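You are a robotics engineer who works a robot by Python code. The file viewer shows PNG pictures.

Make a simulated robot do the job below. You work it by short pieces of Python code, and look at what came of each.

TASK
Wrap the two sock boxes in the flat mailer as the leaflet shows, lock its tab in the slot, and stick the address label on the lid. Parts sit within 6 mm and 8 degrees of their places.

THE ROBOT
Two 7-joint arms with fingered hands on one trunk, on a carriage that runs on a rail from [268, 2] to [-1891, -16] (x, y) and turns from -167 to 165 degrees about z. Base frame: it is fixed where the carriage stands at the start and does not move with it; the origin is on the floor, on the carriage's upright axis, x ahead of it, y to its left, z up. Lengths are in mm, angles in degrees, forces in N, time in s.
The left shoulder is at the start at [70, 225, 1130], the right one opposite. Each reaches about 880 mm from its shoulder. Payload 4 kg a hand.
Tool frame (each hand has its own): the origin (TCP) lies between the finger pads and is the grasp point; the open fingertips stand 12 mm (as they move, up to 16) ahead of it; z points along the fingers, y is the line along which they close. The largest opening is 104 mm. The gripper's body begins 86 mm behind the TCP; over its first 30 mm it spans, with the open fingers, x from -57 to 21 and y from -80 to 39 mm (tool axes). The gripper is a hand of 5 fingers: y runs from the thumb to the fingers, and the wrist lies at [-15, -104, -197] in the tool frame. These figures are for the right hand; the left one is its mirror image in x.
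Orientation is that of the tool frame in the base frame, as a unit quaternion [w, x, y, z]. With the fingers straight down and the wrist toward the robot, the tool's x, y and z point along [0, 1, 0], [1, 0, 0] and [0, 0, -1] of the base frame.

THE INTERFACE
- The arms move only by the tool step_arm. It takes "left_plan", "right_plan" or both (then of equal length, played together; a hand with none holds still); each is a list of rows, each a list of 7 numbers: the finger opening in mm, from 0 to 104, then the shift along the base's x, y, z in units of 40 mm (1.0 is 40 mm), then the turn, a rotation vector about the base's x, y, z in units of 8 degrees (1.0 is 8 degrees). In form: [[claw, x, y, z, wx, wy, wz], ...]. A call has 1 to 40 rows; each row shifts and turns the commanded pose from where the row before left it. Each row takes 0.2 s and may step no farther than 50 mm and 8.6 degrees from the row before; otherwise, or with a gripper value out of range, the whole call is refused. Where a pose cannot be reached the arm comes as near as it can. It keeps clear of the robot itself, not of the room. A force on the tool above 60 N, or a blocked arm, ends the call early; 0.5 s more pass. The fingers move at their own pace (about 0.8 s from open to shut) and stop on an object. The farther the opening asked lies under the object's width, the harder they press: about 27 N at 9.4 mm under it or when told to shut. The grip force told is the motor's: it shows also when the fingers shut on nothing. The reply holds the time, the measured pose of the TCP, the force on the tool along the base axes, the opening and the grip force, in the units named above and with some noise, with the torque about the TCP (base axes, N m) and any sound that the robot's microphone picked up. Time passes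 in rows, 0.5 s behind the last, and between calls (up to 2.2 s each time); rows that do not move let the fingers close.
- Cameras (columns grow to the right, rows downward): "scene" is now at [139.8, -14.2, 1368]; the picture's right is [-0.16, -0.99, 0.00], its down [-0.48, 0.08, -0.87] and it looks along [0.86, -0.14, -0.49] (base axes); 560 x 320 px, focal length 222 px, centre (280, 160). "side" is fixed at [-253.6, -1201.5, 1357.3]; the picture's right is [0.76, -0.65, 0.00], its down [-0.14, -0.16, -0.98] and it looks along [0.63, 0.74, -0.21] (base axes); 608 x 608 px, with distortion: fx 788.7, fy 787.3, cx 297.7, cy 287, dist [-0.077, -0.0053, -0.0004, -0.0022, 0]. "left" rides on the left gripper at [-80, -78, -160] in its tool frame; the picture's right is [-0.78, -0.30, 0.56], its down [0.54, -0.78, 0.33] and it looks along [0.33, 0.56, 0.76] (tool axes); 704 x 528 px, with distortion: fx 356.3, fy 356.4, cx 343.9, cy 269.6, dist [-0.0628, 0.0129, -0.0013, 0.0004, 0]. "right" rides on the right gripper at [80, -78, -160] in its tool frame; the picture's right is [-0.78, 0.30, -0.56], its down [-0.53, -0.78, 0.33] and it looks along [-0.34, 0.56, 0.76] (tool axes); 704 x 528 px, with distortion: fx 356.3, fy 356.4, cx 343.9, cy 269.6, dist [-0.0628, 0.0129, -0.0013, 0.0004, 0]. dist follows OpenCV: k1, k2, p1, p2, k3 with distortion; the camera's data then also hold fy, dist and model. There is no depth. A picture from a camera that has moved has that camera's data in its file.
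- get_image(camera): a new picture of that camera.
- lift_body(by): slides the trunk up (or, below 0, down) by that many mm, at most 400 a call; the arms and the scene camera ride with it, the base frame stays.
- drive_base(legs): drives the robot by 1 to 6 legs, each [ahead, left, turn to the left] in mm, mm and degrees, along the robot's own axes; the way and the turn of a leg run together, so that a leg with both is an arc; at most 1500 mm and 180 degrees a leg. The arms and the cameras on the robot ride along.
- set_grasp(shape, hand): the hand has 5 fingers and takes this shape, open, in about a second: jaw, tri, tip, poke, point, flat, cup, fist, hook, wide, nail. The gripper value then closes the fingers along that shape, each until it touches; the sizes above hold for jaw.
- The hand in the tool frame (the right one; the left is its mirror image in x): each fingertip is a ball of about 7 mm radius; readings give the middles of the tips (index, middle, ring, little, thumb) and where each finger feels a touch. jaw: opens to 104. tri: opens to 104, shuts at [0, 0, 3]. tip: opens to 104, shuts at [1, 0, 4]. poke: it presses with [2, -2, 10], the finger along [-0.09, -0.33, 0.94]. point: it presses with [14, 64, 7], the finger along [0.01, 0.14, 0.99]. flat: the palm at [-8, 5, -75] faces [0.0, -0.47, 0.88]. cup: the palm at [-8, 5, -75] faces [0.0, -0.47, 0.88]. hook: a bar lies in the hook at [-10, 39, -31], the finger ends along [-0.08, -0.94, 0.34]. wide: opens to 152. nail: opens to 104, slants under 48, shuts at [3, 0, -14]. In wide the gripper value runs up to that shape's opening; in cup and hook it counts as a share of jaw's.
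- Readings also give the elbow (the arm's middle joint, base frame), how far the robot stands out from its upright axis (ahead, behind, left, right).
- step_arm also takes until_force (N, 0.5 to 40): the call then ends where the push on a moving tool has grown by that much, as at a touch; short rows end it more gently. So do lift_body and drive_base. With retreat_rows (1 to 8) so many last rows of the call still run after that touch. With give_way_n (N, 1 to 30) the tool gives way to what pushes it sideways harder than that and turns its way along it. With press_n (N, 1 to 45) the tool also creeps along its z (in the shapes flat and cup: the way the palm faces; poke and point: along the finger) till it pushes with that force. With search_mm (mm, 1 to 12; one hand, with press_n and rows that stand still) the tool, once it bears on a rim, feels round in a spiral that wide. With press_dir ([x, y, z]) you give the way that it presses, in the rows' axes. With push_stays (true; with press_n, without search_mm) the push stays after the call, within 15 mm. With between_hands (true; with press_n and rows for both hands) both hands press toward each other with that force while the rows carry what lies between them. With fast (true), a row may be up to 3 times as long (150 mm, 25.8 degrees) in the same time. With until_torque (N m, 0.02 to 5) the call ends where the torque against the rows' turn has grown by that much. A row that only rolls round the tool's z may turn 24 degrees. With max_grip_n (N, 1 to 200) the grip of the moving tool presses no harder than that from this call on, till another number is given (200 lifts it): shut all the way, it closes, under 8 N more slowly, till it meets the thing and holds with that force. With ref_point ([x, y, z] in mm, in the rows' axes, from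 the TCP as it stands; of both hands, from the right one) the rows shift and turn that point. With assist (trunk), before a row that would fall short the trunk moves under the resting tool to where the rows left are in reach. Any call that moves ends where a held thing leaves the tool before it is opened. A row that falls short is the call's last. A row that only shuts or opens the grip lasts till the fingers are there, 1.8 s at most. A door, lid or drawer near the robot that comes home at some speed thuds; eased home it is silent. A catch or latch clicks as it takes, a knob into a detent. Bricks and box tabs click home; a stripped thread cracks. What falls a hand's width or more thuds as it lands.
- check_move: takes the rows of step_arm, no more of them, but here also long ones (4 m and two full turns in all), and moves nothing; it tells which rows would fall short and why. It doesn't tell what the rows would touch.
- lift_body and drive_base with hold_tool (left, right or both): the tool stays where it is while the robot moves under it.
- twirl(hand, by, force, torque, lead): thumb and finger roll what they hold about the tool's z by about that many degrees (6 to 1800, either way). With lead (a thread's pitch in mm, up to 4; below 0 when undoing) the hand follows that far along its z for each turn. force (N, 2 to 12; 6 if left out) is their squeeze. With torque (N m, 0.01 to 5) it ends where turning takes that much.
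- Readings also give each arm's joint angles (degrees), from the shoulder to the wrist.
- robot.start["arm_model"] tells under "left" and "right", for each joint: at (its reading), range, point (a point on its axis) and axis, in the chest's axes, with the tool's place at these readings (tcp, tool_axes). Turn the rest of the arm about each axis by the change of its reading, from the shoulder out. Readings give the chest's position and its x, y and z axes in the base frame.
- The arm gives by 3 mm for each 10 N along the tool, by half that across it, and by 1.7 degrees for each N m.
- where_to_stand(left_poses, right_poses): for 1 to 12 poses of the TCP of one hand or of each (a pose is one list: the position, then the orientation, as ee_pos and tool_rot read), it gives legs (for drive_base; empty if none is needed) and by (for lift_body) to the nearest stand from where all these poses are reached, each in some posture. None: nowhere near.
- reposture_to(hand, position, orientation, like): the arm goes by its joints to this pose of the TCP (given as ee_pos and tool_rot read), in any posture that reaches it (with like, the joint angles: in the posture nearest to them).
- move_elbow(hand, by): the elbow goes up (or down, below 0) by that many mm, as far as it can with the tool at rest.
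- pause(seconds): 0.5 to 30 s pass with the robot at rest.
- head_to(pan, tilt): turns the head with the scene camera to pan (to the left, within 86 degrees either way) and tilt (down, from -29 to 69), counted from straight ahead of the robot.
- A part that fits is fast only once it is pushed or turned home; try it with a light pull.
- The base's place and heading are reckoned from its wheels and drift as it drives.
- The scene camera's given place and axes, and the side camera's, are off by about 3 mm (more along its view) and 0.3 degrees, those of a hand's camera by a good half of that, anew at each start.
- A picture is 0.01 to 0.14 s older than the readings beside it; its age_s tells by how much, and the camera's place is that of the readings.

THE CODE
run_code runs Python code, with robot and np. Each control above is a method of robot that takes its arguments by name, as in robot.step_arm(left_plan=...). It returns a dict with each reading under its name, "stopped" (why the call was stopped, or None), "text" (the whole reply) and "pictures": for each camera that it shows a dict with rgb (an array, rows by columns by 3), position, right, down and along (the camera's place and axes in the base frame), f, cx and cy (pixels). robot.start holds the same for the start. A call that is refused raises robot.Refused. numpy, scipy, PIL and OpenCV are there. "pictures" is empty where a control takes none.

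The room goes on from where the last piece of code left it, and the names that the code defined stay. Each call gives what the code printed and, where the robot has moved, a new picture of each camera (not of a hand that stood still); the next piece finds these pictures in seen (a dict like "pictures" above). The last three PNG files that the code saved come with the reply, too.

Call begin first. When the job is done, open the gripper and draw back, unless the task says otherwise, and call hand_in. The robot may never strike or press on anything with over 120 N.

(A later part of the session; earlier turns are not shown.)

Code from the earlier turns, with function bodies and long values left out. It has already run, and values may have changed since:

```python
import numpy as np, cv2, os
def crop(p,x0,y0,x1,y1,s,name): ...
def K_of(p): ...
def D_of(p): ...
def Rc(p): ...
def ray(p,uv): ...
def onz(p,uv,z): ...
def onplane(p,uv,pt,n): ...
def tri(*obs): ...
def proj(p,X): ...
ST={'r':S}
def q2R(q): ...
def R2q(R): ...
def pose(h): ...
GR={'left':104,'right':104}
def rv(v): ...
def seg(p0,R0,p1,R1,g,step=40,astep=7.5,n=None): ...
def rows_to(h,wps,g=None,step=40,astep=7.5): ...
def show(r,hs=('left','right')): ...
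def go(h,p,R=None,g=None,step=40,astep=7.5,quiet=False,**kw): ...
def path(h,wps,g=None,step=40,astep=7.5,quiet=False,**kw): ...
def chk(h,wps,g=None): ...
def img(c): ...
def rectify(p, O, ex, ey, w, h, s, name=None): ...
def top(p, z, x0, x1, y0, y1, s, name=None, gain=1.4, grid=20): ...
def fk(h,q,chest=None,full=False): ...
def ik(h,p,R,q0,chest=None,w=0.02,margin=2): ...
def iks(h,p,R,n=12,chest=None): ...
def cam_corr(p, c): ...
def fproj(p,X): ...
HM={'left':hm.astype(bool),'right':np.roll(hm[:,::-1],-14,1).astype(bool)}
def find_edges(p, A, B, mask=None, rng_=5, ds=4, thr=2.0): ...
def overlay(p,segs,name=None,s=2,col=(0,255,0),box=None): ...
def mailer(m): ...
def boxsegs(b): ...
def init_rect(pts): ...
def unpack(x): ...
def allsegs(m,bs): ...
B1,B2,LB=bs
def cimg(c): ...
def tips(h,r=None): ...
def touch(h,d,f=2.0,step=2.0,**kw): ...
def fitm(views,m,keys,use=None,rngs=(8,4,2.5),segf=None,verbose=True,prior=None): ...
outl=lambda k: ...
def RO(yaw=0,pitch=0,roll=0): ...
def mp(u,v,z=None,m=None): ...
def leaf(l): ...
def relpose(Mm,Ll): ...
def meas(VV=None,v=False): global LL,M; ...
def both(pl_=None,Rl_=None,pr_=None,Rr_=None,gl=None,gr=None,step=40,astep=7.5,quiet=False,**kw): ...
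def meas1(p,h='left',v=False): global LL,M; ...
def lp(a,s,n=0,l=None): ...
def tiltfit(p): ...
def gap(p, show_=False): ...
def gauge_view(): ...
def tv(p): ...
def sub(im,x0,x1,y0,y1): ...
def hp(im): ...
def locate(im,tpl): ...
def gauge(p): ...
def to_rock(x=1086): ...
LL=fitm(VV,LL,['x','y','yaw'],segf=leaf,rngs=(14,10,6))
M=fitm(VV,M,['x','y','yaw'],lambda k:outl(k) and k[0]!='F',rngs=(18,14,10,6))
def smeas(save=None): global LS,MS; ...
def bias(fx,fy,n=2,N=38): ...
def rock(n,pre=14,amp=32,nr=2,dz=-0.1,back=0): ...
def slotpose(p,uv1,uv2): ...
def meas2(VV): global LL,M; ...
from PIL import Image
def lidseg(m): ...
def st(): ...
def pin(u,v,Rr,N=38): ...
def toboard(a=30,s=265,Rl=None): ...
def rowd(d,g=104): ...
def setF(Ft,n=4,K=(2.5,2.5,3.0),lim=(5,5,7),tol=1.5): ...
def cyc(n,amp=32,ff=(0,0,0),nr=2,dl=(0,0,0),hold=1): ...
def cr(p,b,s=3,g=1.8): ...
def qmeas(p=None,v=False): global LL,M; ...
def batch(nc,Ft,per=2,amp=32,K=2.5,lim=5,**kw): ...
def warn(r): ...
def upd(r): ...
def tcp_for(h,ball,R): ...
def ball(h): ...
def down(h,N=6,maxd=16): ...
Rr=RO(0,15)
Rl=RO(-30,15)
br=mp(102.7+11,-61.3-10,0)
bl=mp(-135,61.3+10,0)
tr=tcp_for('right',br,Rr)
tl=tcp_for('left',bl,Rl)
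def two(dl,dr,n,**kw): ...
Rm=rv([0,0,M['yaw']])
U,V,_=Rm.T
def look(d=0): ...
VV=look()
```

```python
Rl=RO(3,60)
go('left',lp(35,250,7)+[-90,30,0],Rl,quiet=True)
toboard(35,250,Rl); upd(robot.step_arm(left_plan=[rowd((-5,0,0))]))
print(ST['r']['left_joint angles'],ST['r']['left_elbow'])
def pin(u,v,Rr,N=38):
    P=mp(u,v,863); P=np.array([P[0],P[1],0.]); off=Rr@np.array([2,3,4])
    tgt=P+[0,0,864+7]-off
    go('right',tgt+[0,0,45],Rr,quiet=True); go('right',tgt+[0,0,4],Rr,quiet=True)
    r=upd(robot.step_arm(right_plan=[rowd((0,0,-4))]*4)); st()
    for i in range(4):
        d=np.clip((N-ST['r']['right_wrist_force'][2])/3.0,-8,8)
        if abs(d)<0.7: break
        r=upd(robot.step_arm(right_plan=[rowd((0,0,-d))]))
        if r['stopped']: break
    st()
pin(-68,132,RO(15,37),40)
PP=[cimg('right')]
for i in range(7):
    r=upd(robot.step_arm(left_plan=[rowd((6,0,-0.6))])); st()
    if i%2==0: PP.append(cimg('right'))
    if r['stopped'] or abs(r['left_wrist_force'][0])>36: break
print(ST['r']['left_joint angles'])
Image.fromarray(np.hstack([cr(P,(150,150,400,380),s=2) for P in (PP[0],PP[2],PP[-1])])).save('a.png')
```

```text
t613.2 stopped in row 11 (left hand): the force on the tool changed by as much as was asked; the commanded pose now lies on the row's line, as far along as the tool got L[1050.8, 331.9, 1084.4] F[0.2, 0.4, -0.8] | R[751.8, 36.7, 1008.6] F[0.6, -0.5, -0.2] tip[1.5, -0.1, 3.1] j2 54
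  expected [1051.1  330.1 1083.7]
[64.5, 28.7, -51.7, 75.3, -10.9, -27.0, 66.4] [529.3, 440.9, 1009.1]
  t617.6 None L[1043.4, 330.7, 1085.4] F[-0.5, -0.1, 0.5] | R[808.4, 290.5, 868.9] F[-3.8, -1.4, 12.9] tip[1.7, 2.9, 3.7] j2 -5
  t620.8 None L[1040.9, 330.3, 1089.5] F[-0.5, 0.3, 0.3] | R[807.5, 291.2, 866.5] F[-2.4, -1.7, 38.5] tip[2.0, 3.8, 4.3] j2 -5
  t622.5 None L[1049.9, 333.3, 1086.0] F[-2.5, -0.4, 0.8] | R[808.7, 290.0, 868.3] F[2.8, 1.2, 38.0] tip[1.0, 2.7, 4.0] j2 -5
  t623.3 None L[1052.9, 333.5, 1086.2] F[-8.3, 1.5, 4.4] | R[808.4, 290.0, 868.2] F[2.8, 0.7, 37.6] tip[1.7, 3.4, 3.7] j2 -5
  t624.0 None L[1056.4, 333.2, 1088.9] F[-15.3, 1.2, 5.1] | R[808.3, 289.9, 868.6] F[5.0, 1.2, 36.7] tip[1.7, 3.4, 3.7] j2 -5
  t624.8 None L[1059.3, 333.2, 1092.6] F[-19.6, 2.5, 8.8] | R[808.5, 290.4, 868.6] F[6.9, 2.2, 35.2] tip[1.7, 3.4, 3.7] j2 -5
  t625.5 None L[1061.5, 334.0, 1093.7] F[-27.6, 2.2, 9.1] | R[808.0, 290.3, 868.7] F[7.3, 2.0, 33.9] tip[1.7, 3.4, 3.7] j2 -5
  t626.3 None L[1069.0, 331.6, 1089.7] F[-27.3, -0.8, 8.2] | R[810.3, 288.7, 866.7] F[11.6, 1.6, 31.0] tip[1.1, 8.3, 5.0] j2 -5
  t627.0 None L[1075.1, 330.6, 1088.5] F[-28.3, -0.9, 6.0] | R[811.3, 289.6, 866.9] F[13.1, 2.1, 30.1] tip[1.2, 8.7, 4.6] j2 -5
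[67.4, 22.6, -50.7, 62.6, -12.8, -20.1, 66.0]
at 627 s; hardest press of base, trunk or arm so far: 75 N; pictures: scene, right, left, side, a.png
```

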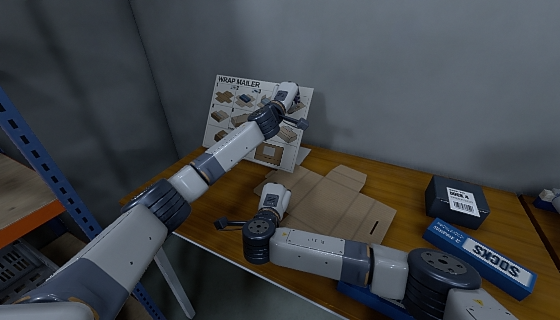

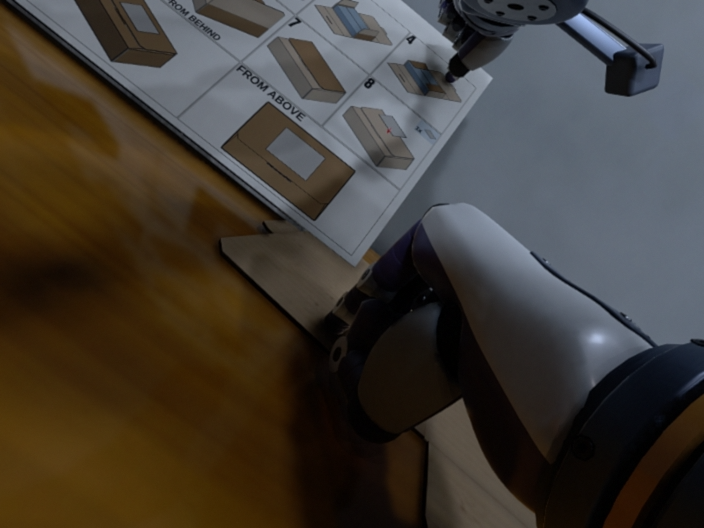

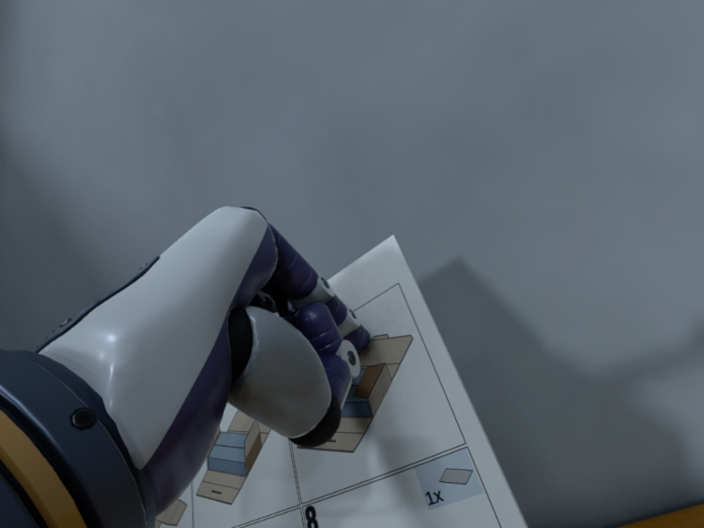

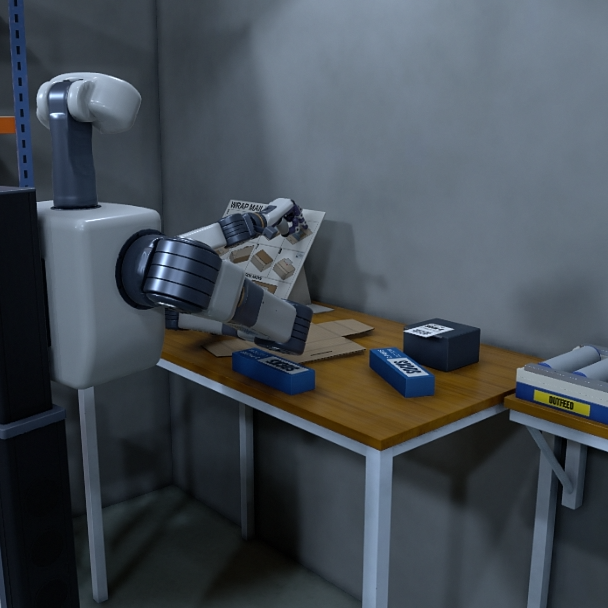

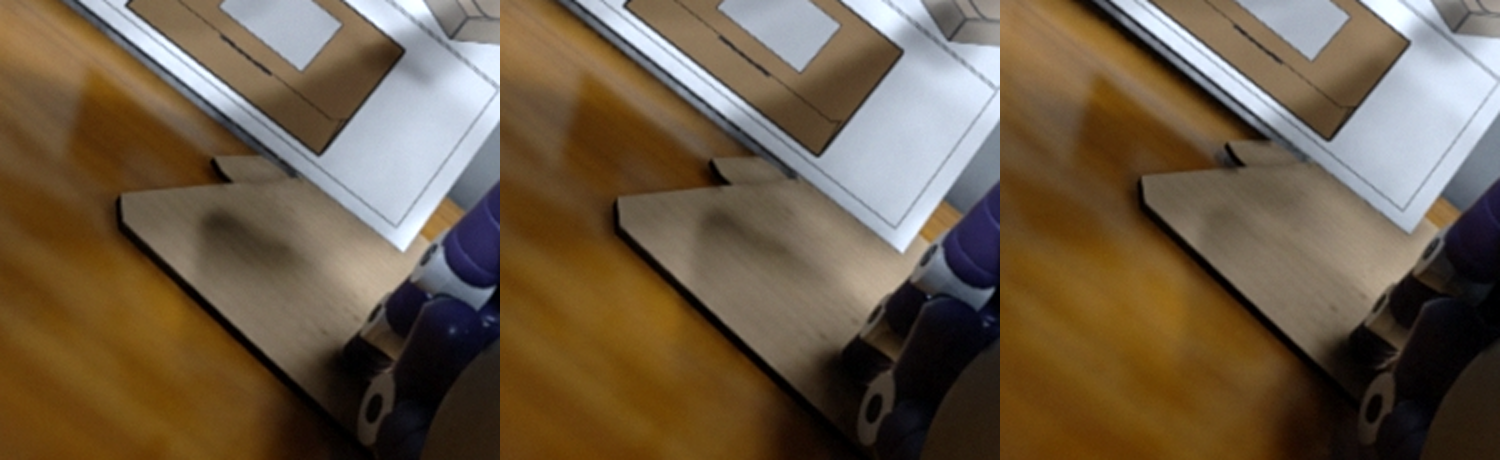

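```python
upd(robot.step_arm(right_plan=[rowd((0,0,-3))]*2)); st()
PP=[cimg('right')]
for i in range(3):
    r=upd(robot.step_arm(left_plan=[rowd((5,0,0))])); st()
    if r['stopped'] or abs(r['left_wrist_force'][0])>38: break
PP.append(cimg('right'))
upd(robot.pause(seconds=6)); st(); PP.append(cimg('right'))
Image.fromarray(np.hstack([cr(P,(200,170,370,350),s=3) for P in PP])).save('a.png')
```

```text
t628.0 None L[1079.8, 331.0, 1086.7] F[-15.9, -1.1, 2.9] | R[809.6, 289.1, 866.2] F[8.4, -2.0, 41.1] tip[0.8, 11.3, 5.5] j2 -5
  t628.7 None L[1083.2, 331.9, 1092.2] F[-18.2, -0.6, 9.5] | R[809.0, 288.9, 864.5] F[8.4, 0.0, 39.0] tip[-0.1, 11.4, 6.2] j2 -5
  t629.6 None L[1084.6, 332.4, 1098.6] F[-18.9, 2.5, 17.2] | R[808.7, 288.8, 864.3] F[10.7, 0.3, 38.9] tip[-0.1, 11.4, 6.2] j2 -5
  t630.3 None L[1087.8, 333.5, 1103.6] F[-19.8, 4.3, 22.5] | R[808.5, 288.0, 865.1] F[11.3, 1.0, 37.6] tip[-0.1, 11.4, 6.2] j2 -5
  t636.4 None L[1090.1, 329.2, 1091.0] F[-21.4, -0.7, 11.1] | R[808.9, 287.9, 865.0] F[10.1, 0.9, 37.6] tip[-0.1, 11.4, 6.2] j2 -5
at 637 s; hardest press of base, trunk or arm so far: 75 N; pictures: scene, left, side, a.png
```

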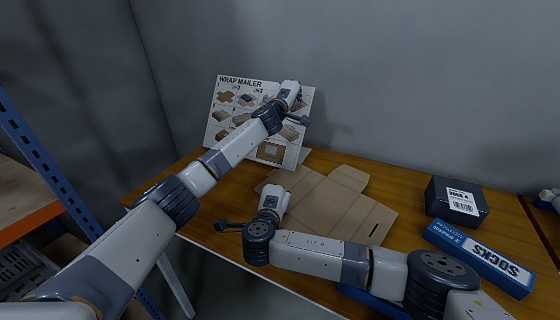

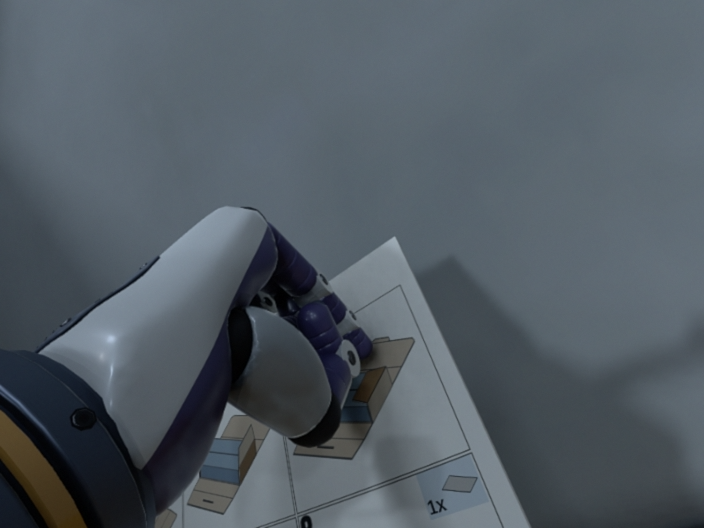

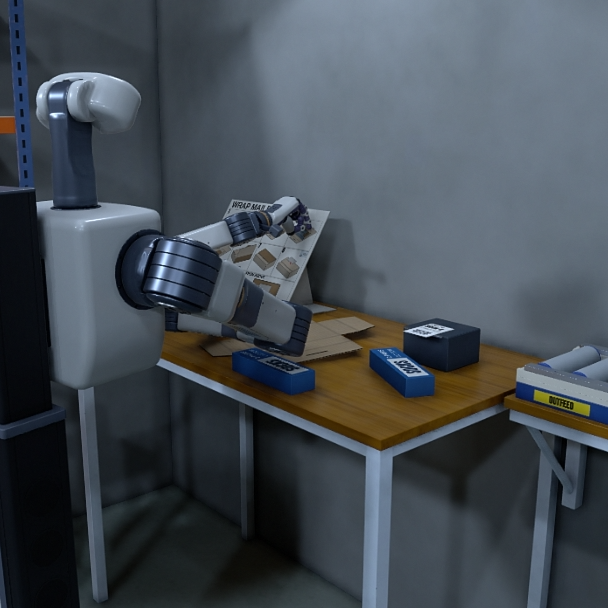

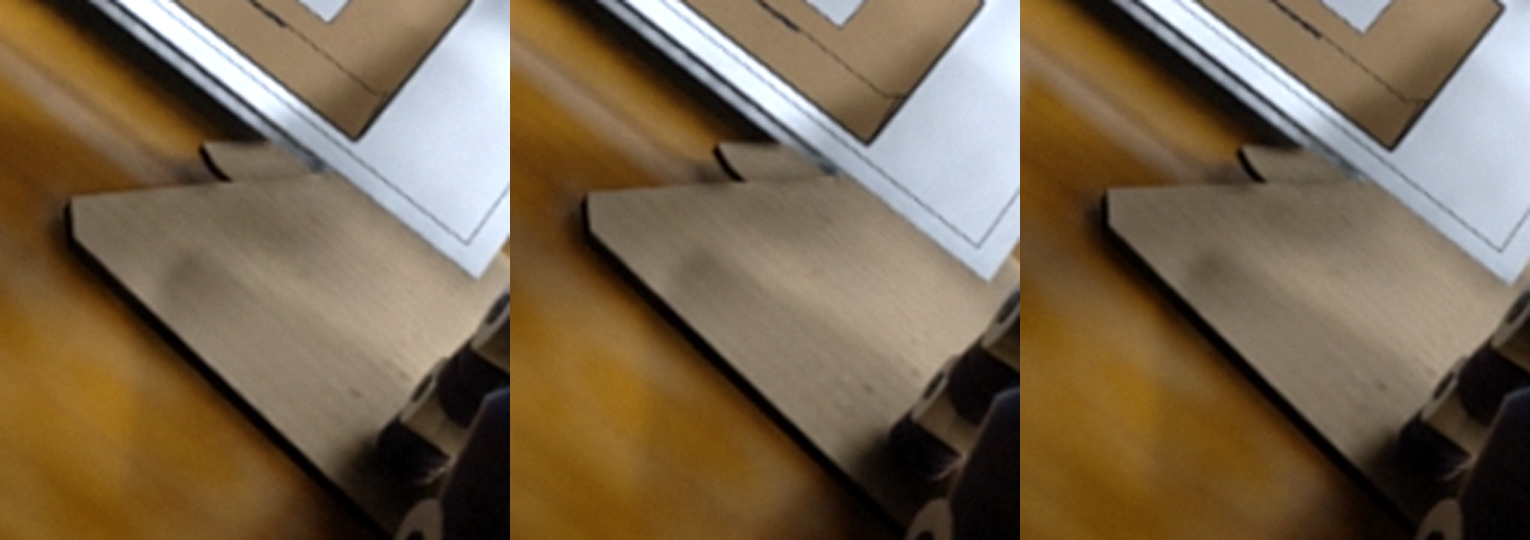

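```python
upd(robot.step_arm(left_plan=[rowd((-8,0,0.5))]*6)); st()
upd(robot.step_arm(right_plan=[rowd((0,0,5))]*5)); st()
M['x']+=12; LL['x']+=14
VV=look(); meas2(VV)
for h,p in VV: overlay(p,list(mailer(M).values())+list(leaf(LL).values()),h+'.png',s=1)
```

```text
t638.9 None L[1051.4, 331.4, 1084.8] F[0.2, -0.3, 0.0] | R[811.6, 289.1, 864.2] F[4.9, -2.2, 43.1] tip[0.9, 10.2, 5.9] j2 -5
  t640.4 None L[1055.3, 334.6, 1081.5] F[0.9, 0.1, -0.5] | R[814.0, 289.0, 872.1] F[6.4, 0.6, 17.8] tip[2.9, -5.4, 0.4] j2 -5
t 645.9 depth 49.2 width 55.3 angle 16.45 | M [864.1, 143.6, -15.7, 7.9, -13.1] L [958.9, 283.2, 0.7]
at 646 s; hardest press of base, trunk or arm so far: 75 N; pictures: scene, right, left, side, left.png, right.png
```

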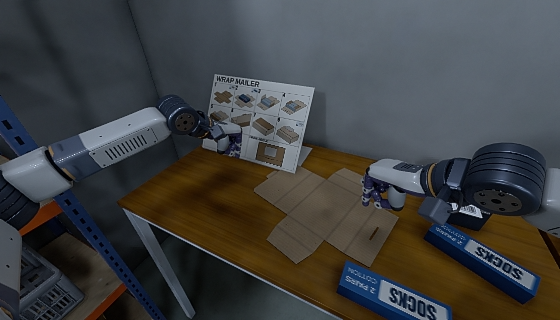

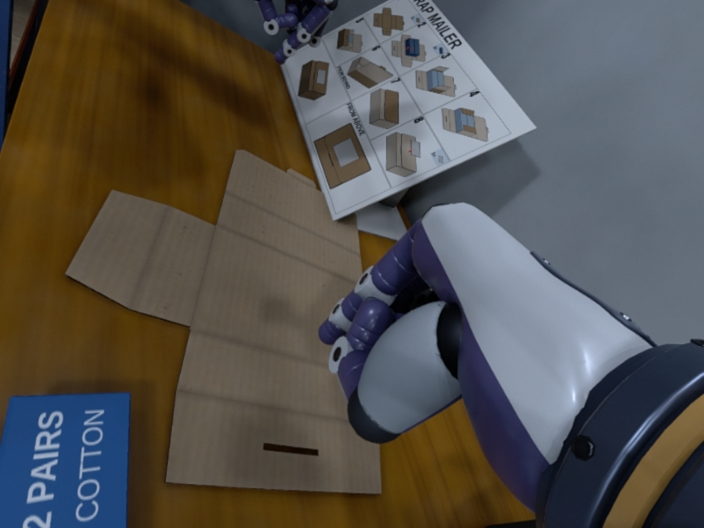

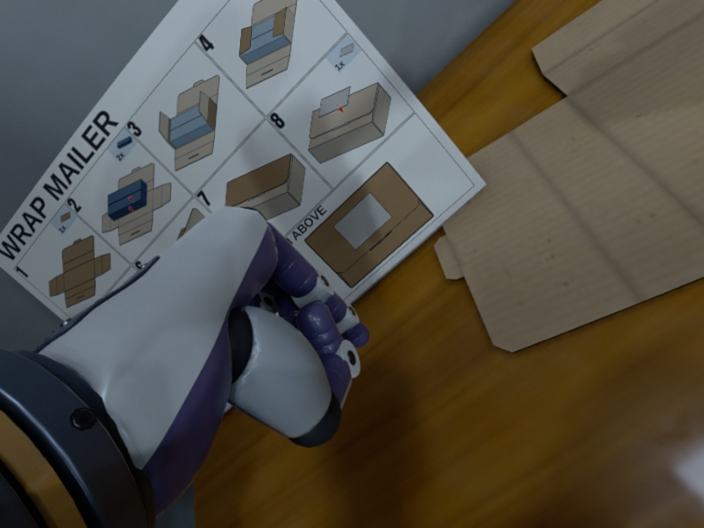

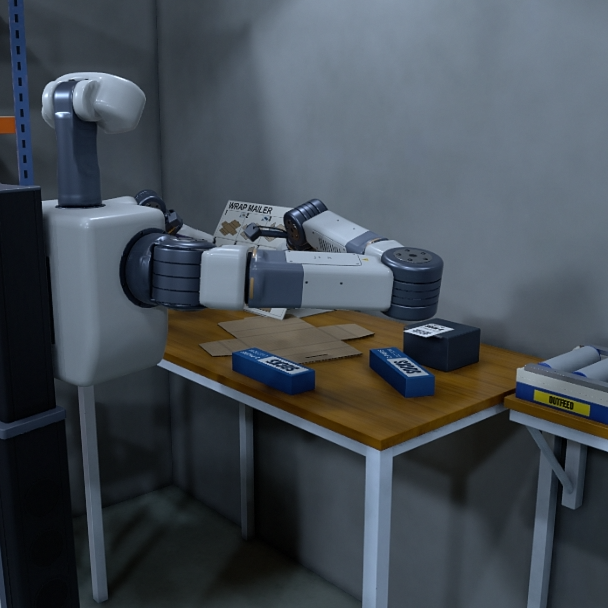

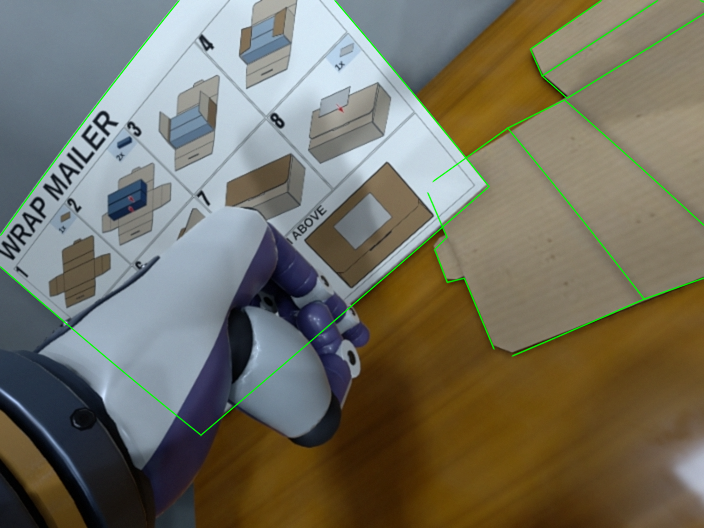

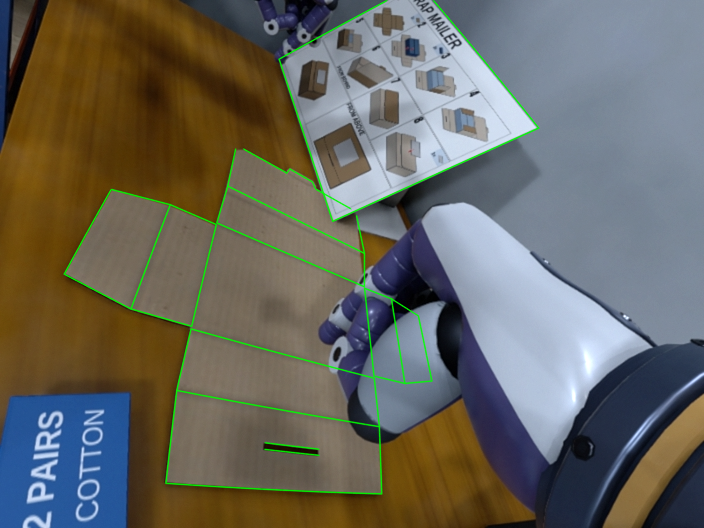

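```python
def AB():
    d=rv([0,0,-M['yaw']])@np.array([LL['x']-M['x'],LL['y']-M['y'],0]); dA=102.6-d[0]; w=215.3-d[1]; an=LL['yaw']-M['yaw']
    aB=w/np.cos(np.radians(an)); print('   A depth %.1f  B depth %.1f  aB %.1f'%(dA,dA+w*np.tan(np.radians(an)),aB)); return aB
def pin_at(a,dist,Rr,N):
    P=lp(a,0,0)+rv([0,0,LL['yaw']])@np.array([-dist,0,0]); d=rv([0,0,-M['yaw']])@(P-[M['x'],M['y'],0]); print('pin uv',d[:2].round(1)); pin(d[0],d[1],Rr,N)
def hold(T,Ft=25,Np=43,maxadv=60,dt=2,pics=None):
    t0=ST['r']['time_s']; adv=0
    while ST['r']['time_s']-t0<T:
        F=ST['r']['left_wrist_force']; d=float(np.clip((Ft+F[0])/2.2,-3,4)); dz=-float(np.clip((Np-ST['r']['right_wrist_force'][2])/3,-3,3))
        adv+=d
        if adv>maxadv: break
        n=int(dt/0.2)-2
        r=upd(robot.step_arm(left_plan=[rowd(np.array([d,0,0.15*d])/n)]*n,right_plan=[rowd((0,0,dz/n))]*n)); st()
        if pics is not None: pics.append(cimg('right'))
        if r['stopped'] or r['right_joint angles'][1]<-14: break
    return adv
aB=AB()
Rl=RO(3,60)
go('left',lp(aB,255,7)+[-90,30,0],Rl,quiet=True)
toboard(aB,255,Rl); upd(robot.step_arm(left_plan=[rowd((-5,0,0))]))
pin_at(aB+5,112,RO(25,32),40)
r=upd(robot.step_arm(left_plan=[rowd((4,0,0.6))]*7,right_plan=[rowd((0,0,-0.5))]*7)); st()
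PP=[cimg('right')]
hold(16,25,44,pics=PP)
print(ST['r']['left_joint angles'])
Image.fromarray(np.hstack([cr(P,(220,170,400,370),s=3) for P in (PP[0],PP[len(PP)//2],PP[-1])])).save('a.png')
```

```text
A depth 49.2  B depth 65.5  aB 57.6
  t653.2 None L[1092.8, 344.9, 1088.9] F[-1.7, -1.1, 1.4] | R[771.0, 38.7, 1008.6] F[0.5, -0.2, 0.4] tip[3.3, 0.6, 2.4] j2 52
  expected [1079.2  344.3 1088.1]
pin uv [-71.7 188.4]
  t658.5 None L[1086.4, 344.1, 1089.5] F[0.4, -0.1, 0.4] | R[842.2, 340.8, 869.0] F[0.1, 0.9, 13.6] tip[1.7, 0.9, 3.1] j2 -8
  t661.3 None L[1085.0, 341.9, 1092.6] F[0.2, -0.3, -0.1] | R[839.1, 338.9, 868.4] F[-1.9, -1.4, 37.7] tip[0.9, 3.1, 3.7] j2 -8
  t663.2 None L[1105.6, 341.9, 1101.2] F[-11.5, 0.0, 1.4] | R[837.5, 340.5, 868.2] F[-1.4, -3.0, 38.6] tip[0.8, 5.1, 4.5] j2 -8
  t665.4 None L[1109.9, 340.7, 1104.8] F[-13.5, -2.5, 2.3] | R[838.1, 339.3, 865.8] F[-2.3, -3.7, 37.9] tip[1.6, 10.3, 5.8] j2 -8
  t667.5 None L[1112.8, 340.7, 1110.0] F[-13.5, 2.4, 7.4] | R[838.9, 339.7, 866.7] F[5.0, -0.4, 42.0] tip[1.3, 7.9, 5.4] j2 -8
  t669.3 None L[1115.3, 341.7, 1110.5] F[-15.5, 2.2, 9.2] | R[838.5, 339.5, 866.6] F[5.8, 1.3, 41.6] tip[1.3, 7.9, 5.4] j2 -8
  t671.0 None L[1118.1, 342.4, 1110.8] F[-21.1, 1.1, 7.1] | R[838.5, 339.5, 866.8] F[5.4, 1.4, 42.9] tip[1.3, 7.9, 5.4] j2 -8
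  t673.1 None L[1119.7, 341.9, 1112.7] F[-24.0, 3.0, 8.3] | R[838.5, 339.5, 866.8] F[6.6, -0.3, 42.1] tip[1.3, 7.9, 5.4] j2 -8
  t675.3 None L[1120.2, 342.3, 1113.6] F[-23.0, 3.2, 9.7] | R[838.5, 339.5, 866.6] F[5.5, -1.4, 44.3] tip[1.3, 7.9, 5.4] j2 -8
  t677.2 None L[1118.4, 342.1, 1112.8] F[-26.5, 2.1, 6.2] | R[838.6, 339.5, 866.7] F[5.5, -0.3, 43.0] tip[1.3, 7.9, 5.4] j2 -8
  t679.3 None L[1120.2, 340.5, 1110.8] F[-26.9, 0.3, 5.4] | R[839.1, 339.2, 866.6] F[6.8, -0.6, 43.6] tip[1.2, 9.6, 5.4] j2 -8
[74.9, 13.4, -47.9, 40.8, -13.0, -9.2, 62.2]
at 679 s; hardest press of base, trunk or arm so far: 75 N; pictures: scene, right, left, side, a.png
```

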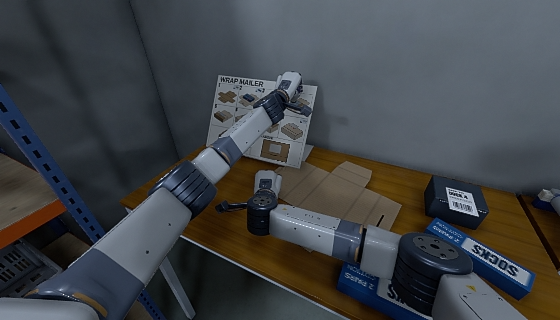

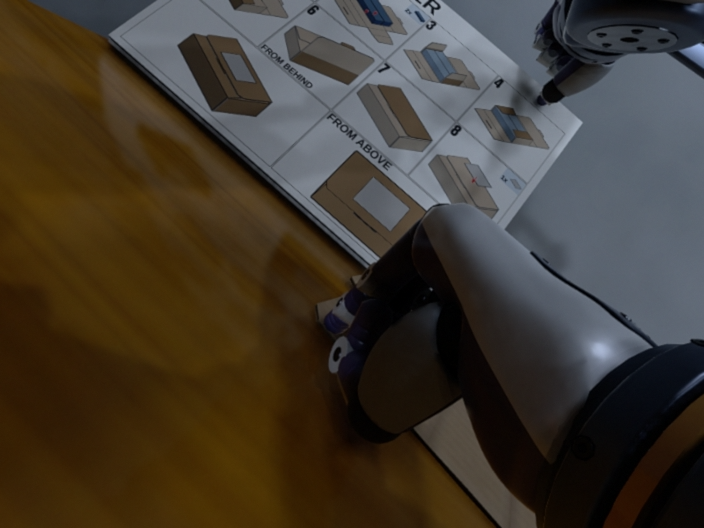

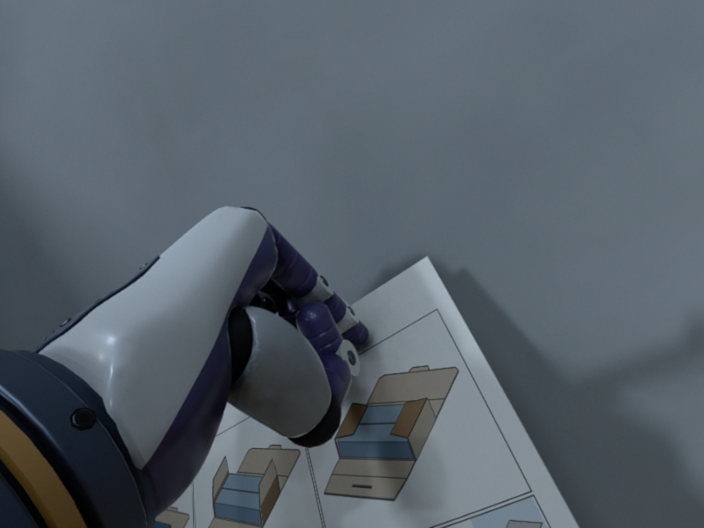

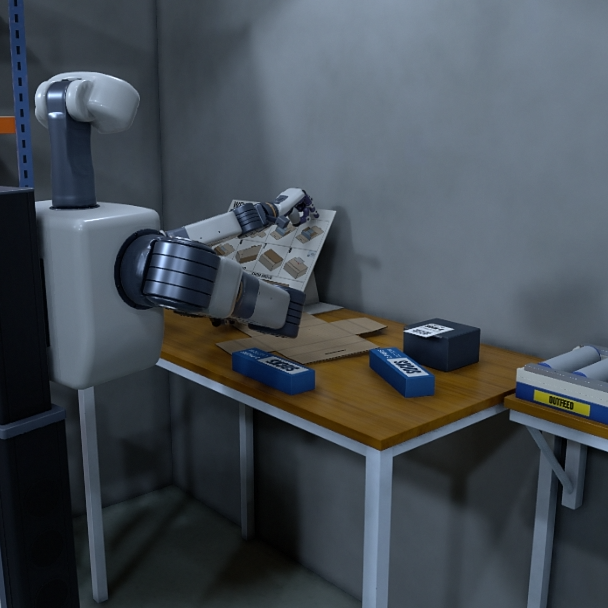

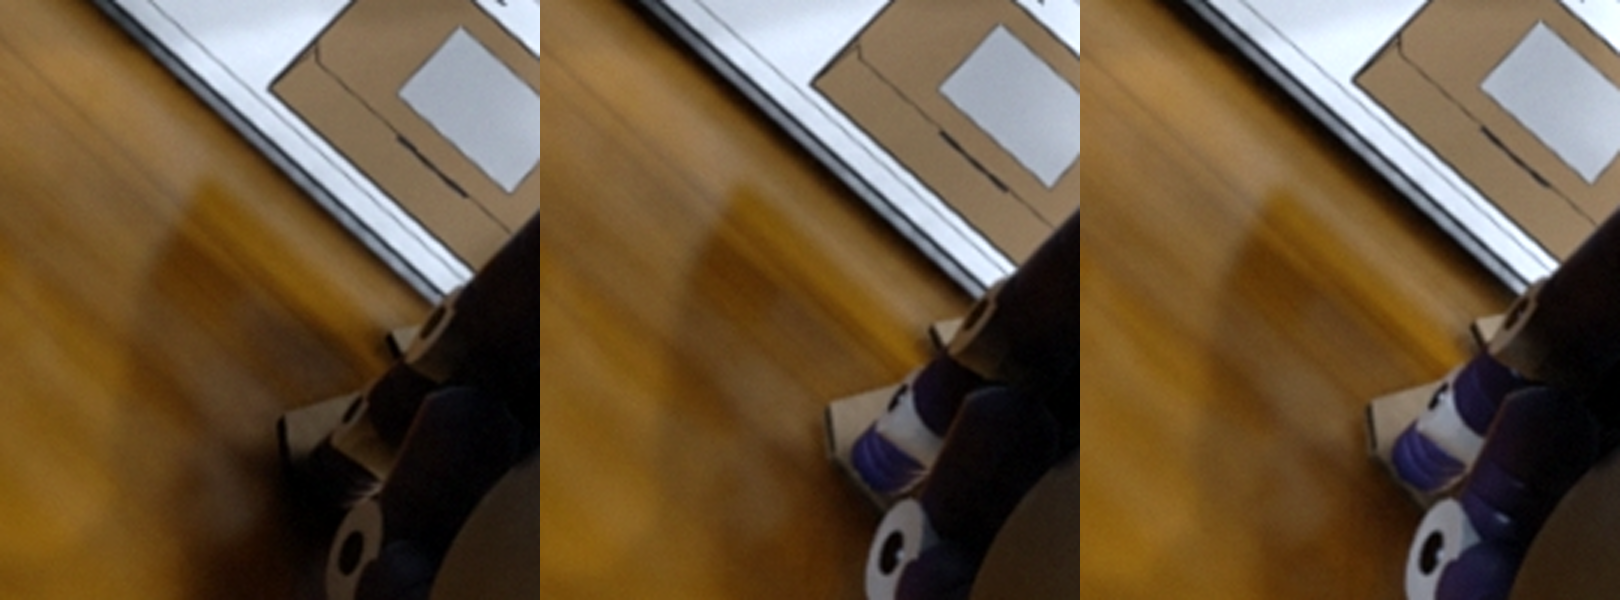

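```python
def release():
    upd(robot.step_arm(left_plan=[rowd((-8,0,0))]*6,right_plan=[rowd((0,0,0.5))]*6))
    upd(robot.step_arm(right_plan=[rowd((0,0,7))]*5)); st()
def gmeas(VV,dxs=(0,15,30,-15),show_=True):
    global M,LL
    M0=dict(M); L0_=dict(LL); best=None
    for dx in dxs:
        Lc=fitm(VV,{**L0_,'x':L0_['x']+dx},['x','y','yaw'],segf=leaf,rngs=(14,10,6,3),verbose=False)
        sc=sum(len(find_edges(p,A,B,HM.get(h),2.0,ds=5)[0]) for h,p in VV for A,B in leaf(Lc).values())
        if best is None or sc>best[0]: best=(sc,Lc)
    LL=best[1]; best=None
    for dx in dxs:
      for dyaw in (0,-5,5):
        Mc=fitm(VV,{**M0,'x':M0['x']+dx,'yaw':M0['yaw']+dyaw,'aB':2,'aB2':-2},['x','y','yaw'],lambda k:outl(k) and k[0]!='F',rngs=(18,12,6,3),verbose=False)
        sc=sum(len(find_edges(p,A,B,HM.get(h),2.0,ds=5)[0]) for h,p in VV for k,(A,B) in mailer(Mc).items() if outl(k))
        if best is None or sc>best[0]: best=(sc,Mc)
    M=best[1]
    print('t',ST['r']['time_s'],relpose(M,LL),'| M',[round(M[k],1) for k in('x','y','yaw')],'L',[round(LL[k],1) for k in('x','y','yaw')]); AB()
    if show_: Image.fromarray(np.hstack([overlay(p,list(mailer(M).values())+list(leaf(LL).values()),None,s=1) for h,p in VV])).save('m.png')
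release()
M['x']+=25; LL['x']+=25
VV=look(); gmeas(VV)
```

```text
t682.7 None L[1087.0, 342.6, 1097.1] F[1.1, 0.2, 0.7] | R[842.9, 339.5, 873.8] F[1.5, -0.1, 2.9] tip[5.2, -16.6, -5.6] j2 -8
t 688.0 depth 49.5 width 54.4 angle 16.59 | M [885.3, 126.9, -13.3] L [974.1, 271.1, 3.3]
   A depth 49.5  B depth 65.7  aB 56.8
at 688 s; hardest press of base, trunk or arm so far: 75 N; pictures: scene, right, left, side, m.png
```

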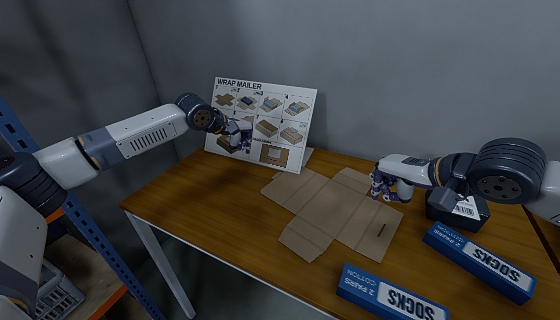

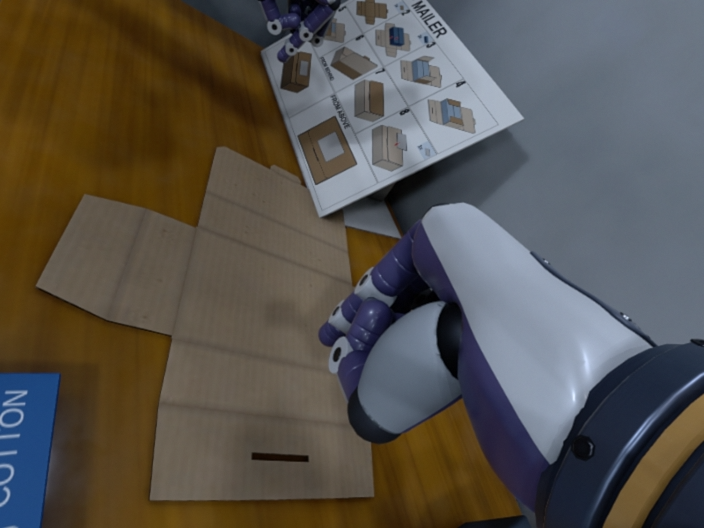

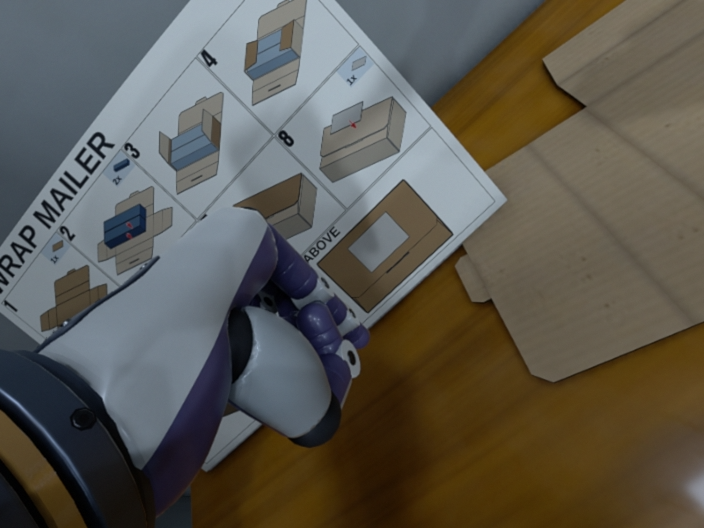

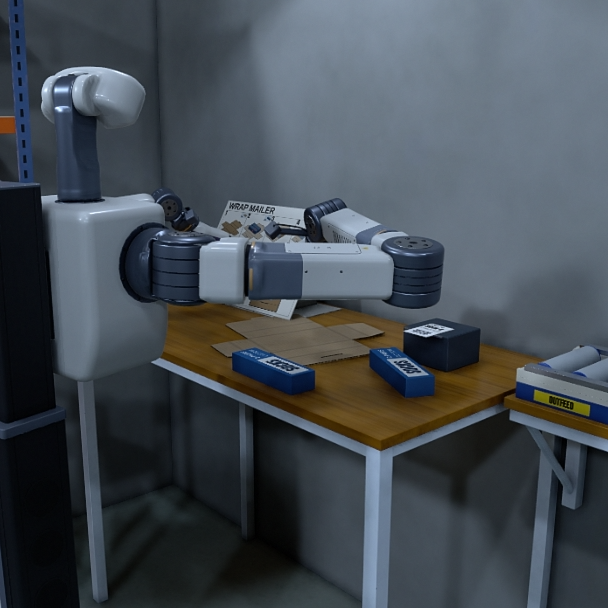

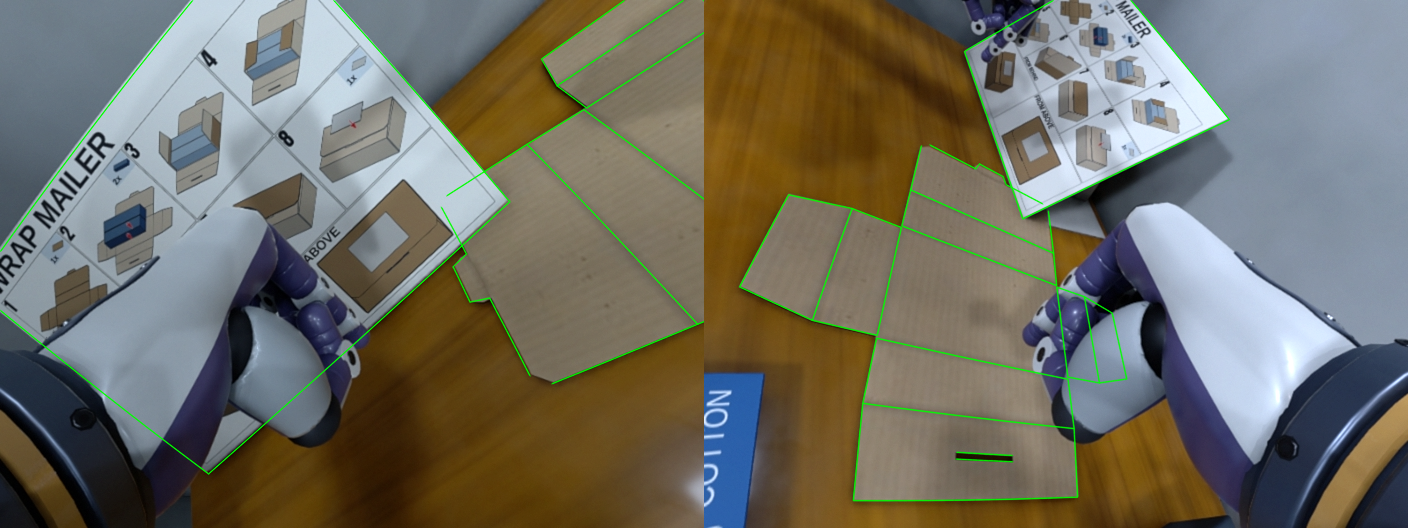

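```python
def chest_at(x,hd,z=1130): return (np.array([x,2.,z]),rv([0,0,hd]))
def Rthumb(yaw,up=0): return rv([0,0,yaw])@rv([0,-up,0])@np.array([[0,0,1.],[-1,0,0],[0,-1,0]])   # z ahead, y down (thumb on top)
print(Rthumb(0).T, np.linalg.det(Rthumb(0)))
for bx,hd in((100,15),(60,20),(130,12)):
    ch=chest_at(bx,hd); print('base',bx,hd)
    for nm,p,R in(('thumb hi',(478,356,862),Rthumb(-8,10)),('thumb lo',(505,356,785),Rthumb(-8,25)),('fing hi',(478,356,862),RO(-8,100)),('fing lo',(505,356,785),RO(-8,115))):
        s=iks('left',p,R,14,ch); print('  ',nm,[(round(m),q.round(0).tolist(),e.round(0).tolist()) for m,q,e in s[:2]])
    s=iks('right',(765,305,872),RO(60,22),10,ch); print('   pin',[(round(m),q.round(0).tolist(),e.round(0).tolist()) for m,q,e in s[:2]])
```

```text
[[ 0. -1.  0.]
 [ 0.  0. -1.]
 [ 1.  0.  0.]] 1.0
base 100 15
   thumb hi [(8, [43.0, 82.0, -90.0, 136.0, -30.0, -36.0, -83.0], [66.0, 572.0, 1081.0]), (8, [31.0, 82.0, -77.0, 136.0, 152.0, 35.0, 95.0], [60.0, 570.0, 1075.0])]
   thumb lo [(31, [27.0, 66.0, -85.0, 113.0, 106.0, 42.0, 130.0], [101.0, 549.0, 993.0]), (31, [26.0, 66.0, -84.0, 113.0, -74.0, -42.0, -50.0], [98.0, 548.0, 991.0])]
   fing hi [(49, [-16.0, 29.0, -12.0, 95.0, 18.0, 65.0, 10.0], [6.0, 378.0, 837.0]), (47, [-14.0, 36.0, -21.0, 95.0, 28.0, 68.0, 2.0], [13.0, 415.0, 856.0])]
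   fing lo [(18, [3.0, 8.0, 0.0, 54.0, -4.0, 97.0, 24.0], [132.0, 294.0, 795.0]), (18, [3.0, 13.0, -10.0, 54.0, 6.0, 97.0, 19.0], [127.0, 319.0, 800.0])]
   pin [(25, [60.0, 2.0, -53.0, 60.0, 48.0, -42.0, -2.0], [515.0, -113.0, 970.0]), (23, [95.0, 3.0, -124.0, 60.0, -107.0, 7.0, -138.0], [554.0, -108.0, 1147.0])]
base 60 20
   thumb hi [(16, [23.0, 67.0, -58.0, 128.0, -2.0, -33.0, -116.0], [8.0, 549.0, 998.0]), (16, [50.0, 70.0, -88.0, 128.0, -14.0, -34.0, -96.0], [39.0, 567.0, 1044.0])]
   thumb lo [(38, [3.0, 47.0, -42.0, 106.0, -61.0, -13.0, -79.0], [-8.0, 472.0, 890.0]), (38, [-12.0, 18.0, -7.0, 106.0, 67.0, -21.0, 127.0], [-34.0, 318.0, 810.0])]
   fing hi [(51, [-1.0, 31.0, -26.0, 87.0, 23.0, 64.0, 6.0], [4.0, 397.0, 833.0]), (49, [-3.0, 26.0, -20.0, 87.0, 16.0, 62.0, 12.0], [1.0, 374.0, 822.0])]
   fing lo [(15, [16.0, 8.0, -13.0, 40.0, 2.0, 100.0, 20.0], [137.0, 313.0, 810.0]), (15, [16.0, 9.0, -17.0, 40.0, 5.0, 100.0, 19.0], [137.0, 320.0, 811.0])]
   pin [(34, [86.0, 11.0, -106.0, 55.0, 87.0, -15.0, 11.0], [535.0, -116.0, 1101.0]), (28, [60.0, 5.0, -45.0, 55.0, 50.0, -42.0, -11.0], [490.0, -95.0, 971.0])]
base 130 12
   thumb hi [(4, [-19.0, -16.0, 36.0, 140.0, 51.0, -78.0, 127.0], [81.0, 137.0, 812.0]), (4, [-7.0, 90.0, -48.0, 140.0, 137.0, 38.0, 108.0], [92.0, 571.0, 1111.0])]
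   thumb lo [(28, [9.0, 71.0, -71.0, 116.0, 101.0, 44.0, 132.0], [112.0, 550.0, 1002.0]), (28, [23.0, 72.0, -88.0, 116.0, 102.0, 49.0, 133.0], [135.0, 556.0, 1014.0])]
   fing hi [(41, [-21.0, 42.0, -20.0, 98.0, 33.0, 74.0, -3.0], [31.0, 439.0, 884.0]), (41, [-25.0, 30.0, -6.0, 98.0, 18.0, 68.0, 10.0], [12.0, 378.0, 853.0])]
   fing lo [(18, [-5.0, 11.0, 2.0, 61.0, 0.0, 97.0, 23.0], [131.0, 297.0, 796.0]), (17, [-4.0, 17.0, -10.0, 61.0, 10.0, 98.0, 17.0], [127.0, 330.0, 803.0])]
   pin [(27, [87.0, 4.0, -107.0, 64.0, 60.0, -18.0, 40.0], [578.0, -136.0, 1107.0]), (23, [95.0, 0.0, -121.0, 64.0, -126.0, 10.0, -120.0], [574.0, -118.0, 1147.0])]
at 688 s; hardest press of base, trunk or arm so far: 75 N; pictures: none, as the robot has not moved
```

```python
print(B1,B2,LB)
r=upd(robot.set_grasp(shape='jaw',hand='right'))
GR['right']=90
r=go('right',(664,-45,975),RO(-2,0),g=90); print(r['right_joint angles'],r['right_elbow'])
p=cimg('right'); ps=cimg('scene')
b=fitm([('right',p)],B1,['x','y','yaw'],segf=boxsegs,rngs=(8,5,3))
sg=boxsegs(b); overlay(p,list(sg.values()) if isinstance(sg,dict) else sg,'a.png',s=1)
```

```text
{'x': np.float64(664.6070434817586), 'y': np.float64(-45.55283756345682), 'z': np.float64(897.04755076666), 'yaw': np.float64(-91.94410345728674), 'l': np.float64(193.39494665775618), 'w': np.float64(57.39402794617128)} {'x': np.float64(849.8422516584478), 'y': np.float64(-213.94554423633937), 'z': np.float64(896.0896305635604), 'yaw': np.float64(-115.74920557776677), 'l': np.float64(194.35185222301985), 'w': np.float64(57.8830503295221)} {'x': np.float64(966.293253955573), 'y': np.float64(-186.1421500776903), 'z': np.float64(933.77089429512), 'yaw': np.float64(180.07982700383266), 'l': np.float64(90.9052836986812), 'w': np.float64(60.564306478578416)}
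t=691.5 stopped=None
  right p=[667.2, -43.6, 975.7] q=[0.002, 0.719, 0.695, -0.002] F=[-0.4, -0.1, -0.4] T=[0.04, 0.04, 0.03] gap=87.9 gf=0.1
[95.0, 40.6, -85.2, 143.9, 64.9, -107.7, 111.3] [679.1, -347.8, 1162.8]
{'x': 664.6, 'y': -45.7, 'yaw': -91.9} n 66 med 0.03
at 691 s; hardest press of base, trunk or arm so far: 75 N; pictures: scene, right, side, a.png
```

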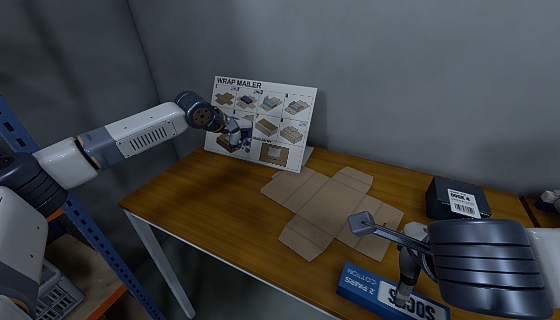

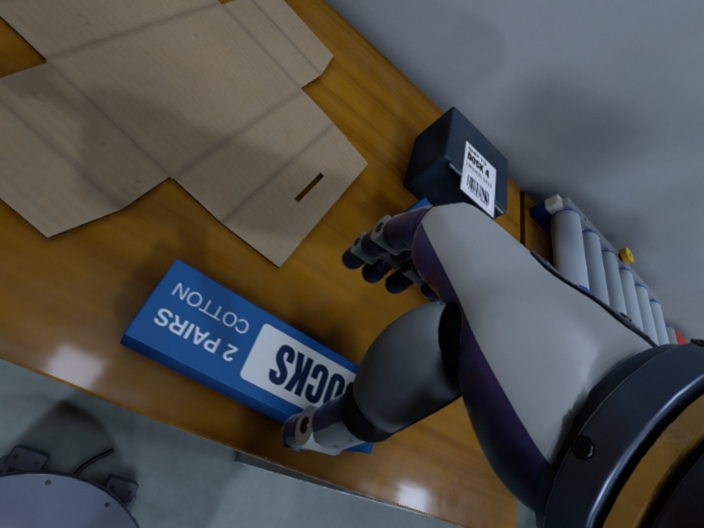

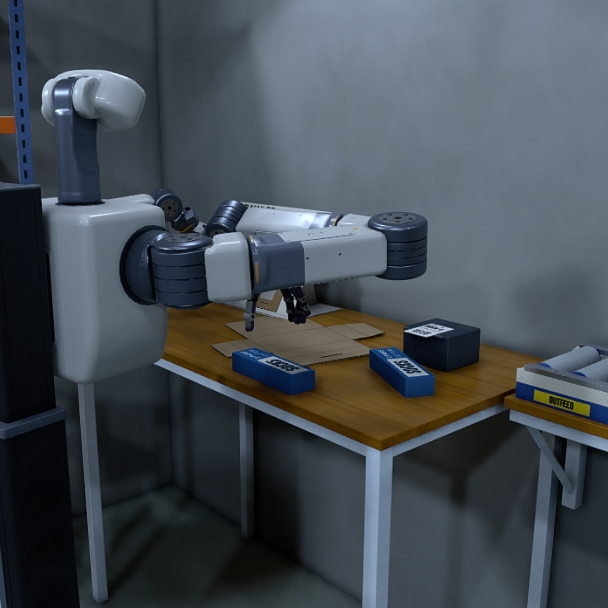

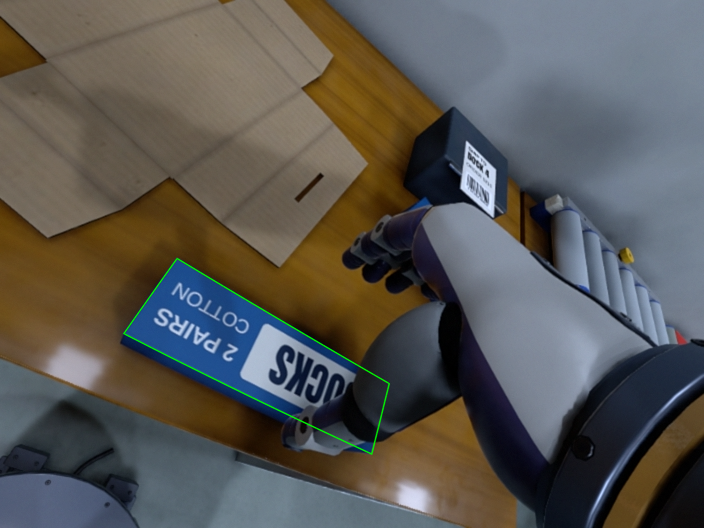

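```python
def rail(d,turn=0):
    hd=np.radians(ST['r']['robot x, y, heading'][2]-0.5)
    r=upd(robot.drive_base(legs=[[float(d*np.cos(hd)),float(-d*np.sin(hd)),turn]])); print(r['stopped'],r['robot x, y, heading'],r['chest position']); return r
rail(-110)
r=go('right',(665,-40,950),RO(-2,0),g=88); print(r['right_joint angles'],r['right_elbow'])
p=cimg('right'); b=fitm([('right',p)],B1,['x','y','yaw'],segf=boxsegs,rngs=(8,5,3))
r=go('right',(b['x'],b['y']+6,883),RO(b['yaw']+90,0),g=88,step=15,until_force=6); print(r['right_joint angles'],r['right_fingertips'])
```

```text
None [152.7, 1.7, 11.7] [152.5, 1.3, 1134.8]
t=695.1 stopped=None
  right p=[664.2, -40.4, 947.3] q=[-0.001, 0.72, 0.694, 0.0] F=[-0.5, -1.1, 0.2] T=[-0.01, -0.02, -0.01] gap=87.3 gf=0.0
[93.7, 44.5, -92.1, 126.8, 55.7, -92.4, 95.5] [561.2, -373.2, 1152.8]
{'x': 663.8, 'y': -45.5, 'yaw': -92.0} n 66 med 0.1
t=698.3 stopped=None
  right p=[662.8, -39.1, 886.0] q=[-0.001, 0.72, 0.694, 0.0] F=[0.0, 0.0, 0.2] T=[-0.01, 0.03, 0.01] gap=87.3 gf=0.1
[87.3, 43.7, -97.7, 126.0, 46.1, -88.5, 99.3] [[6.2, 50.0, 4.3], [-11.1, 51.0, 4.0], [-26.8, 51.2, -0.2], [-42.0, 49.6, -14.4], [0.3, -51.4, 3.2]]
at 698 s; hardest press of base, trunk or arm so far: 75 N; pictures: scene, right, left, side
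```

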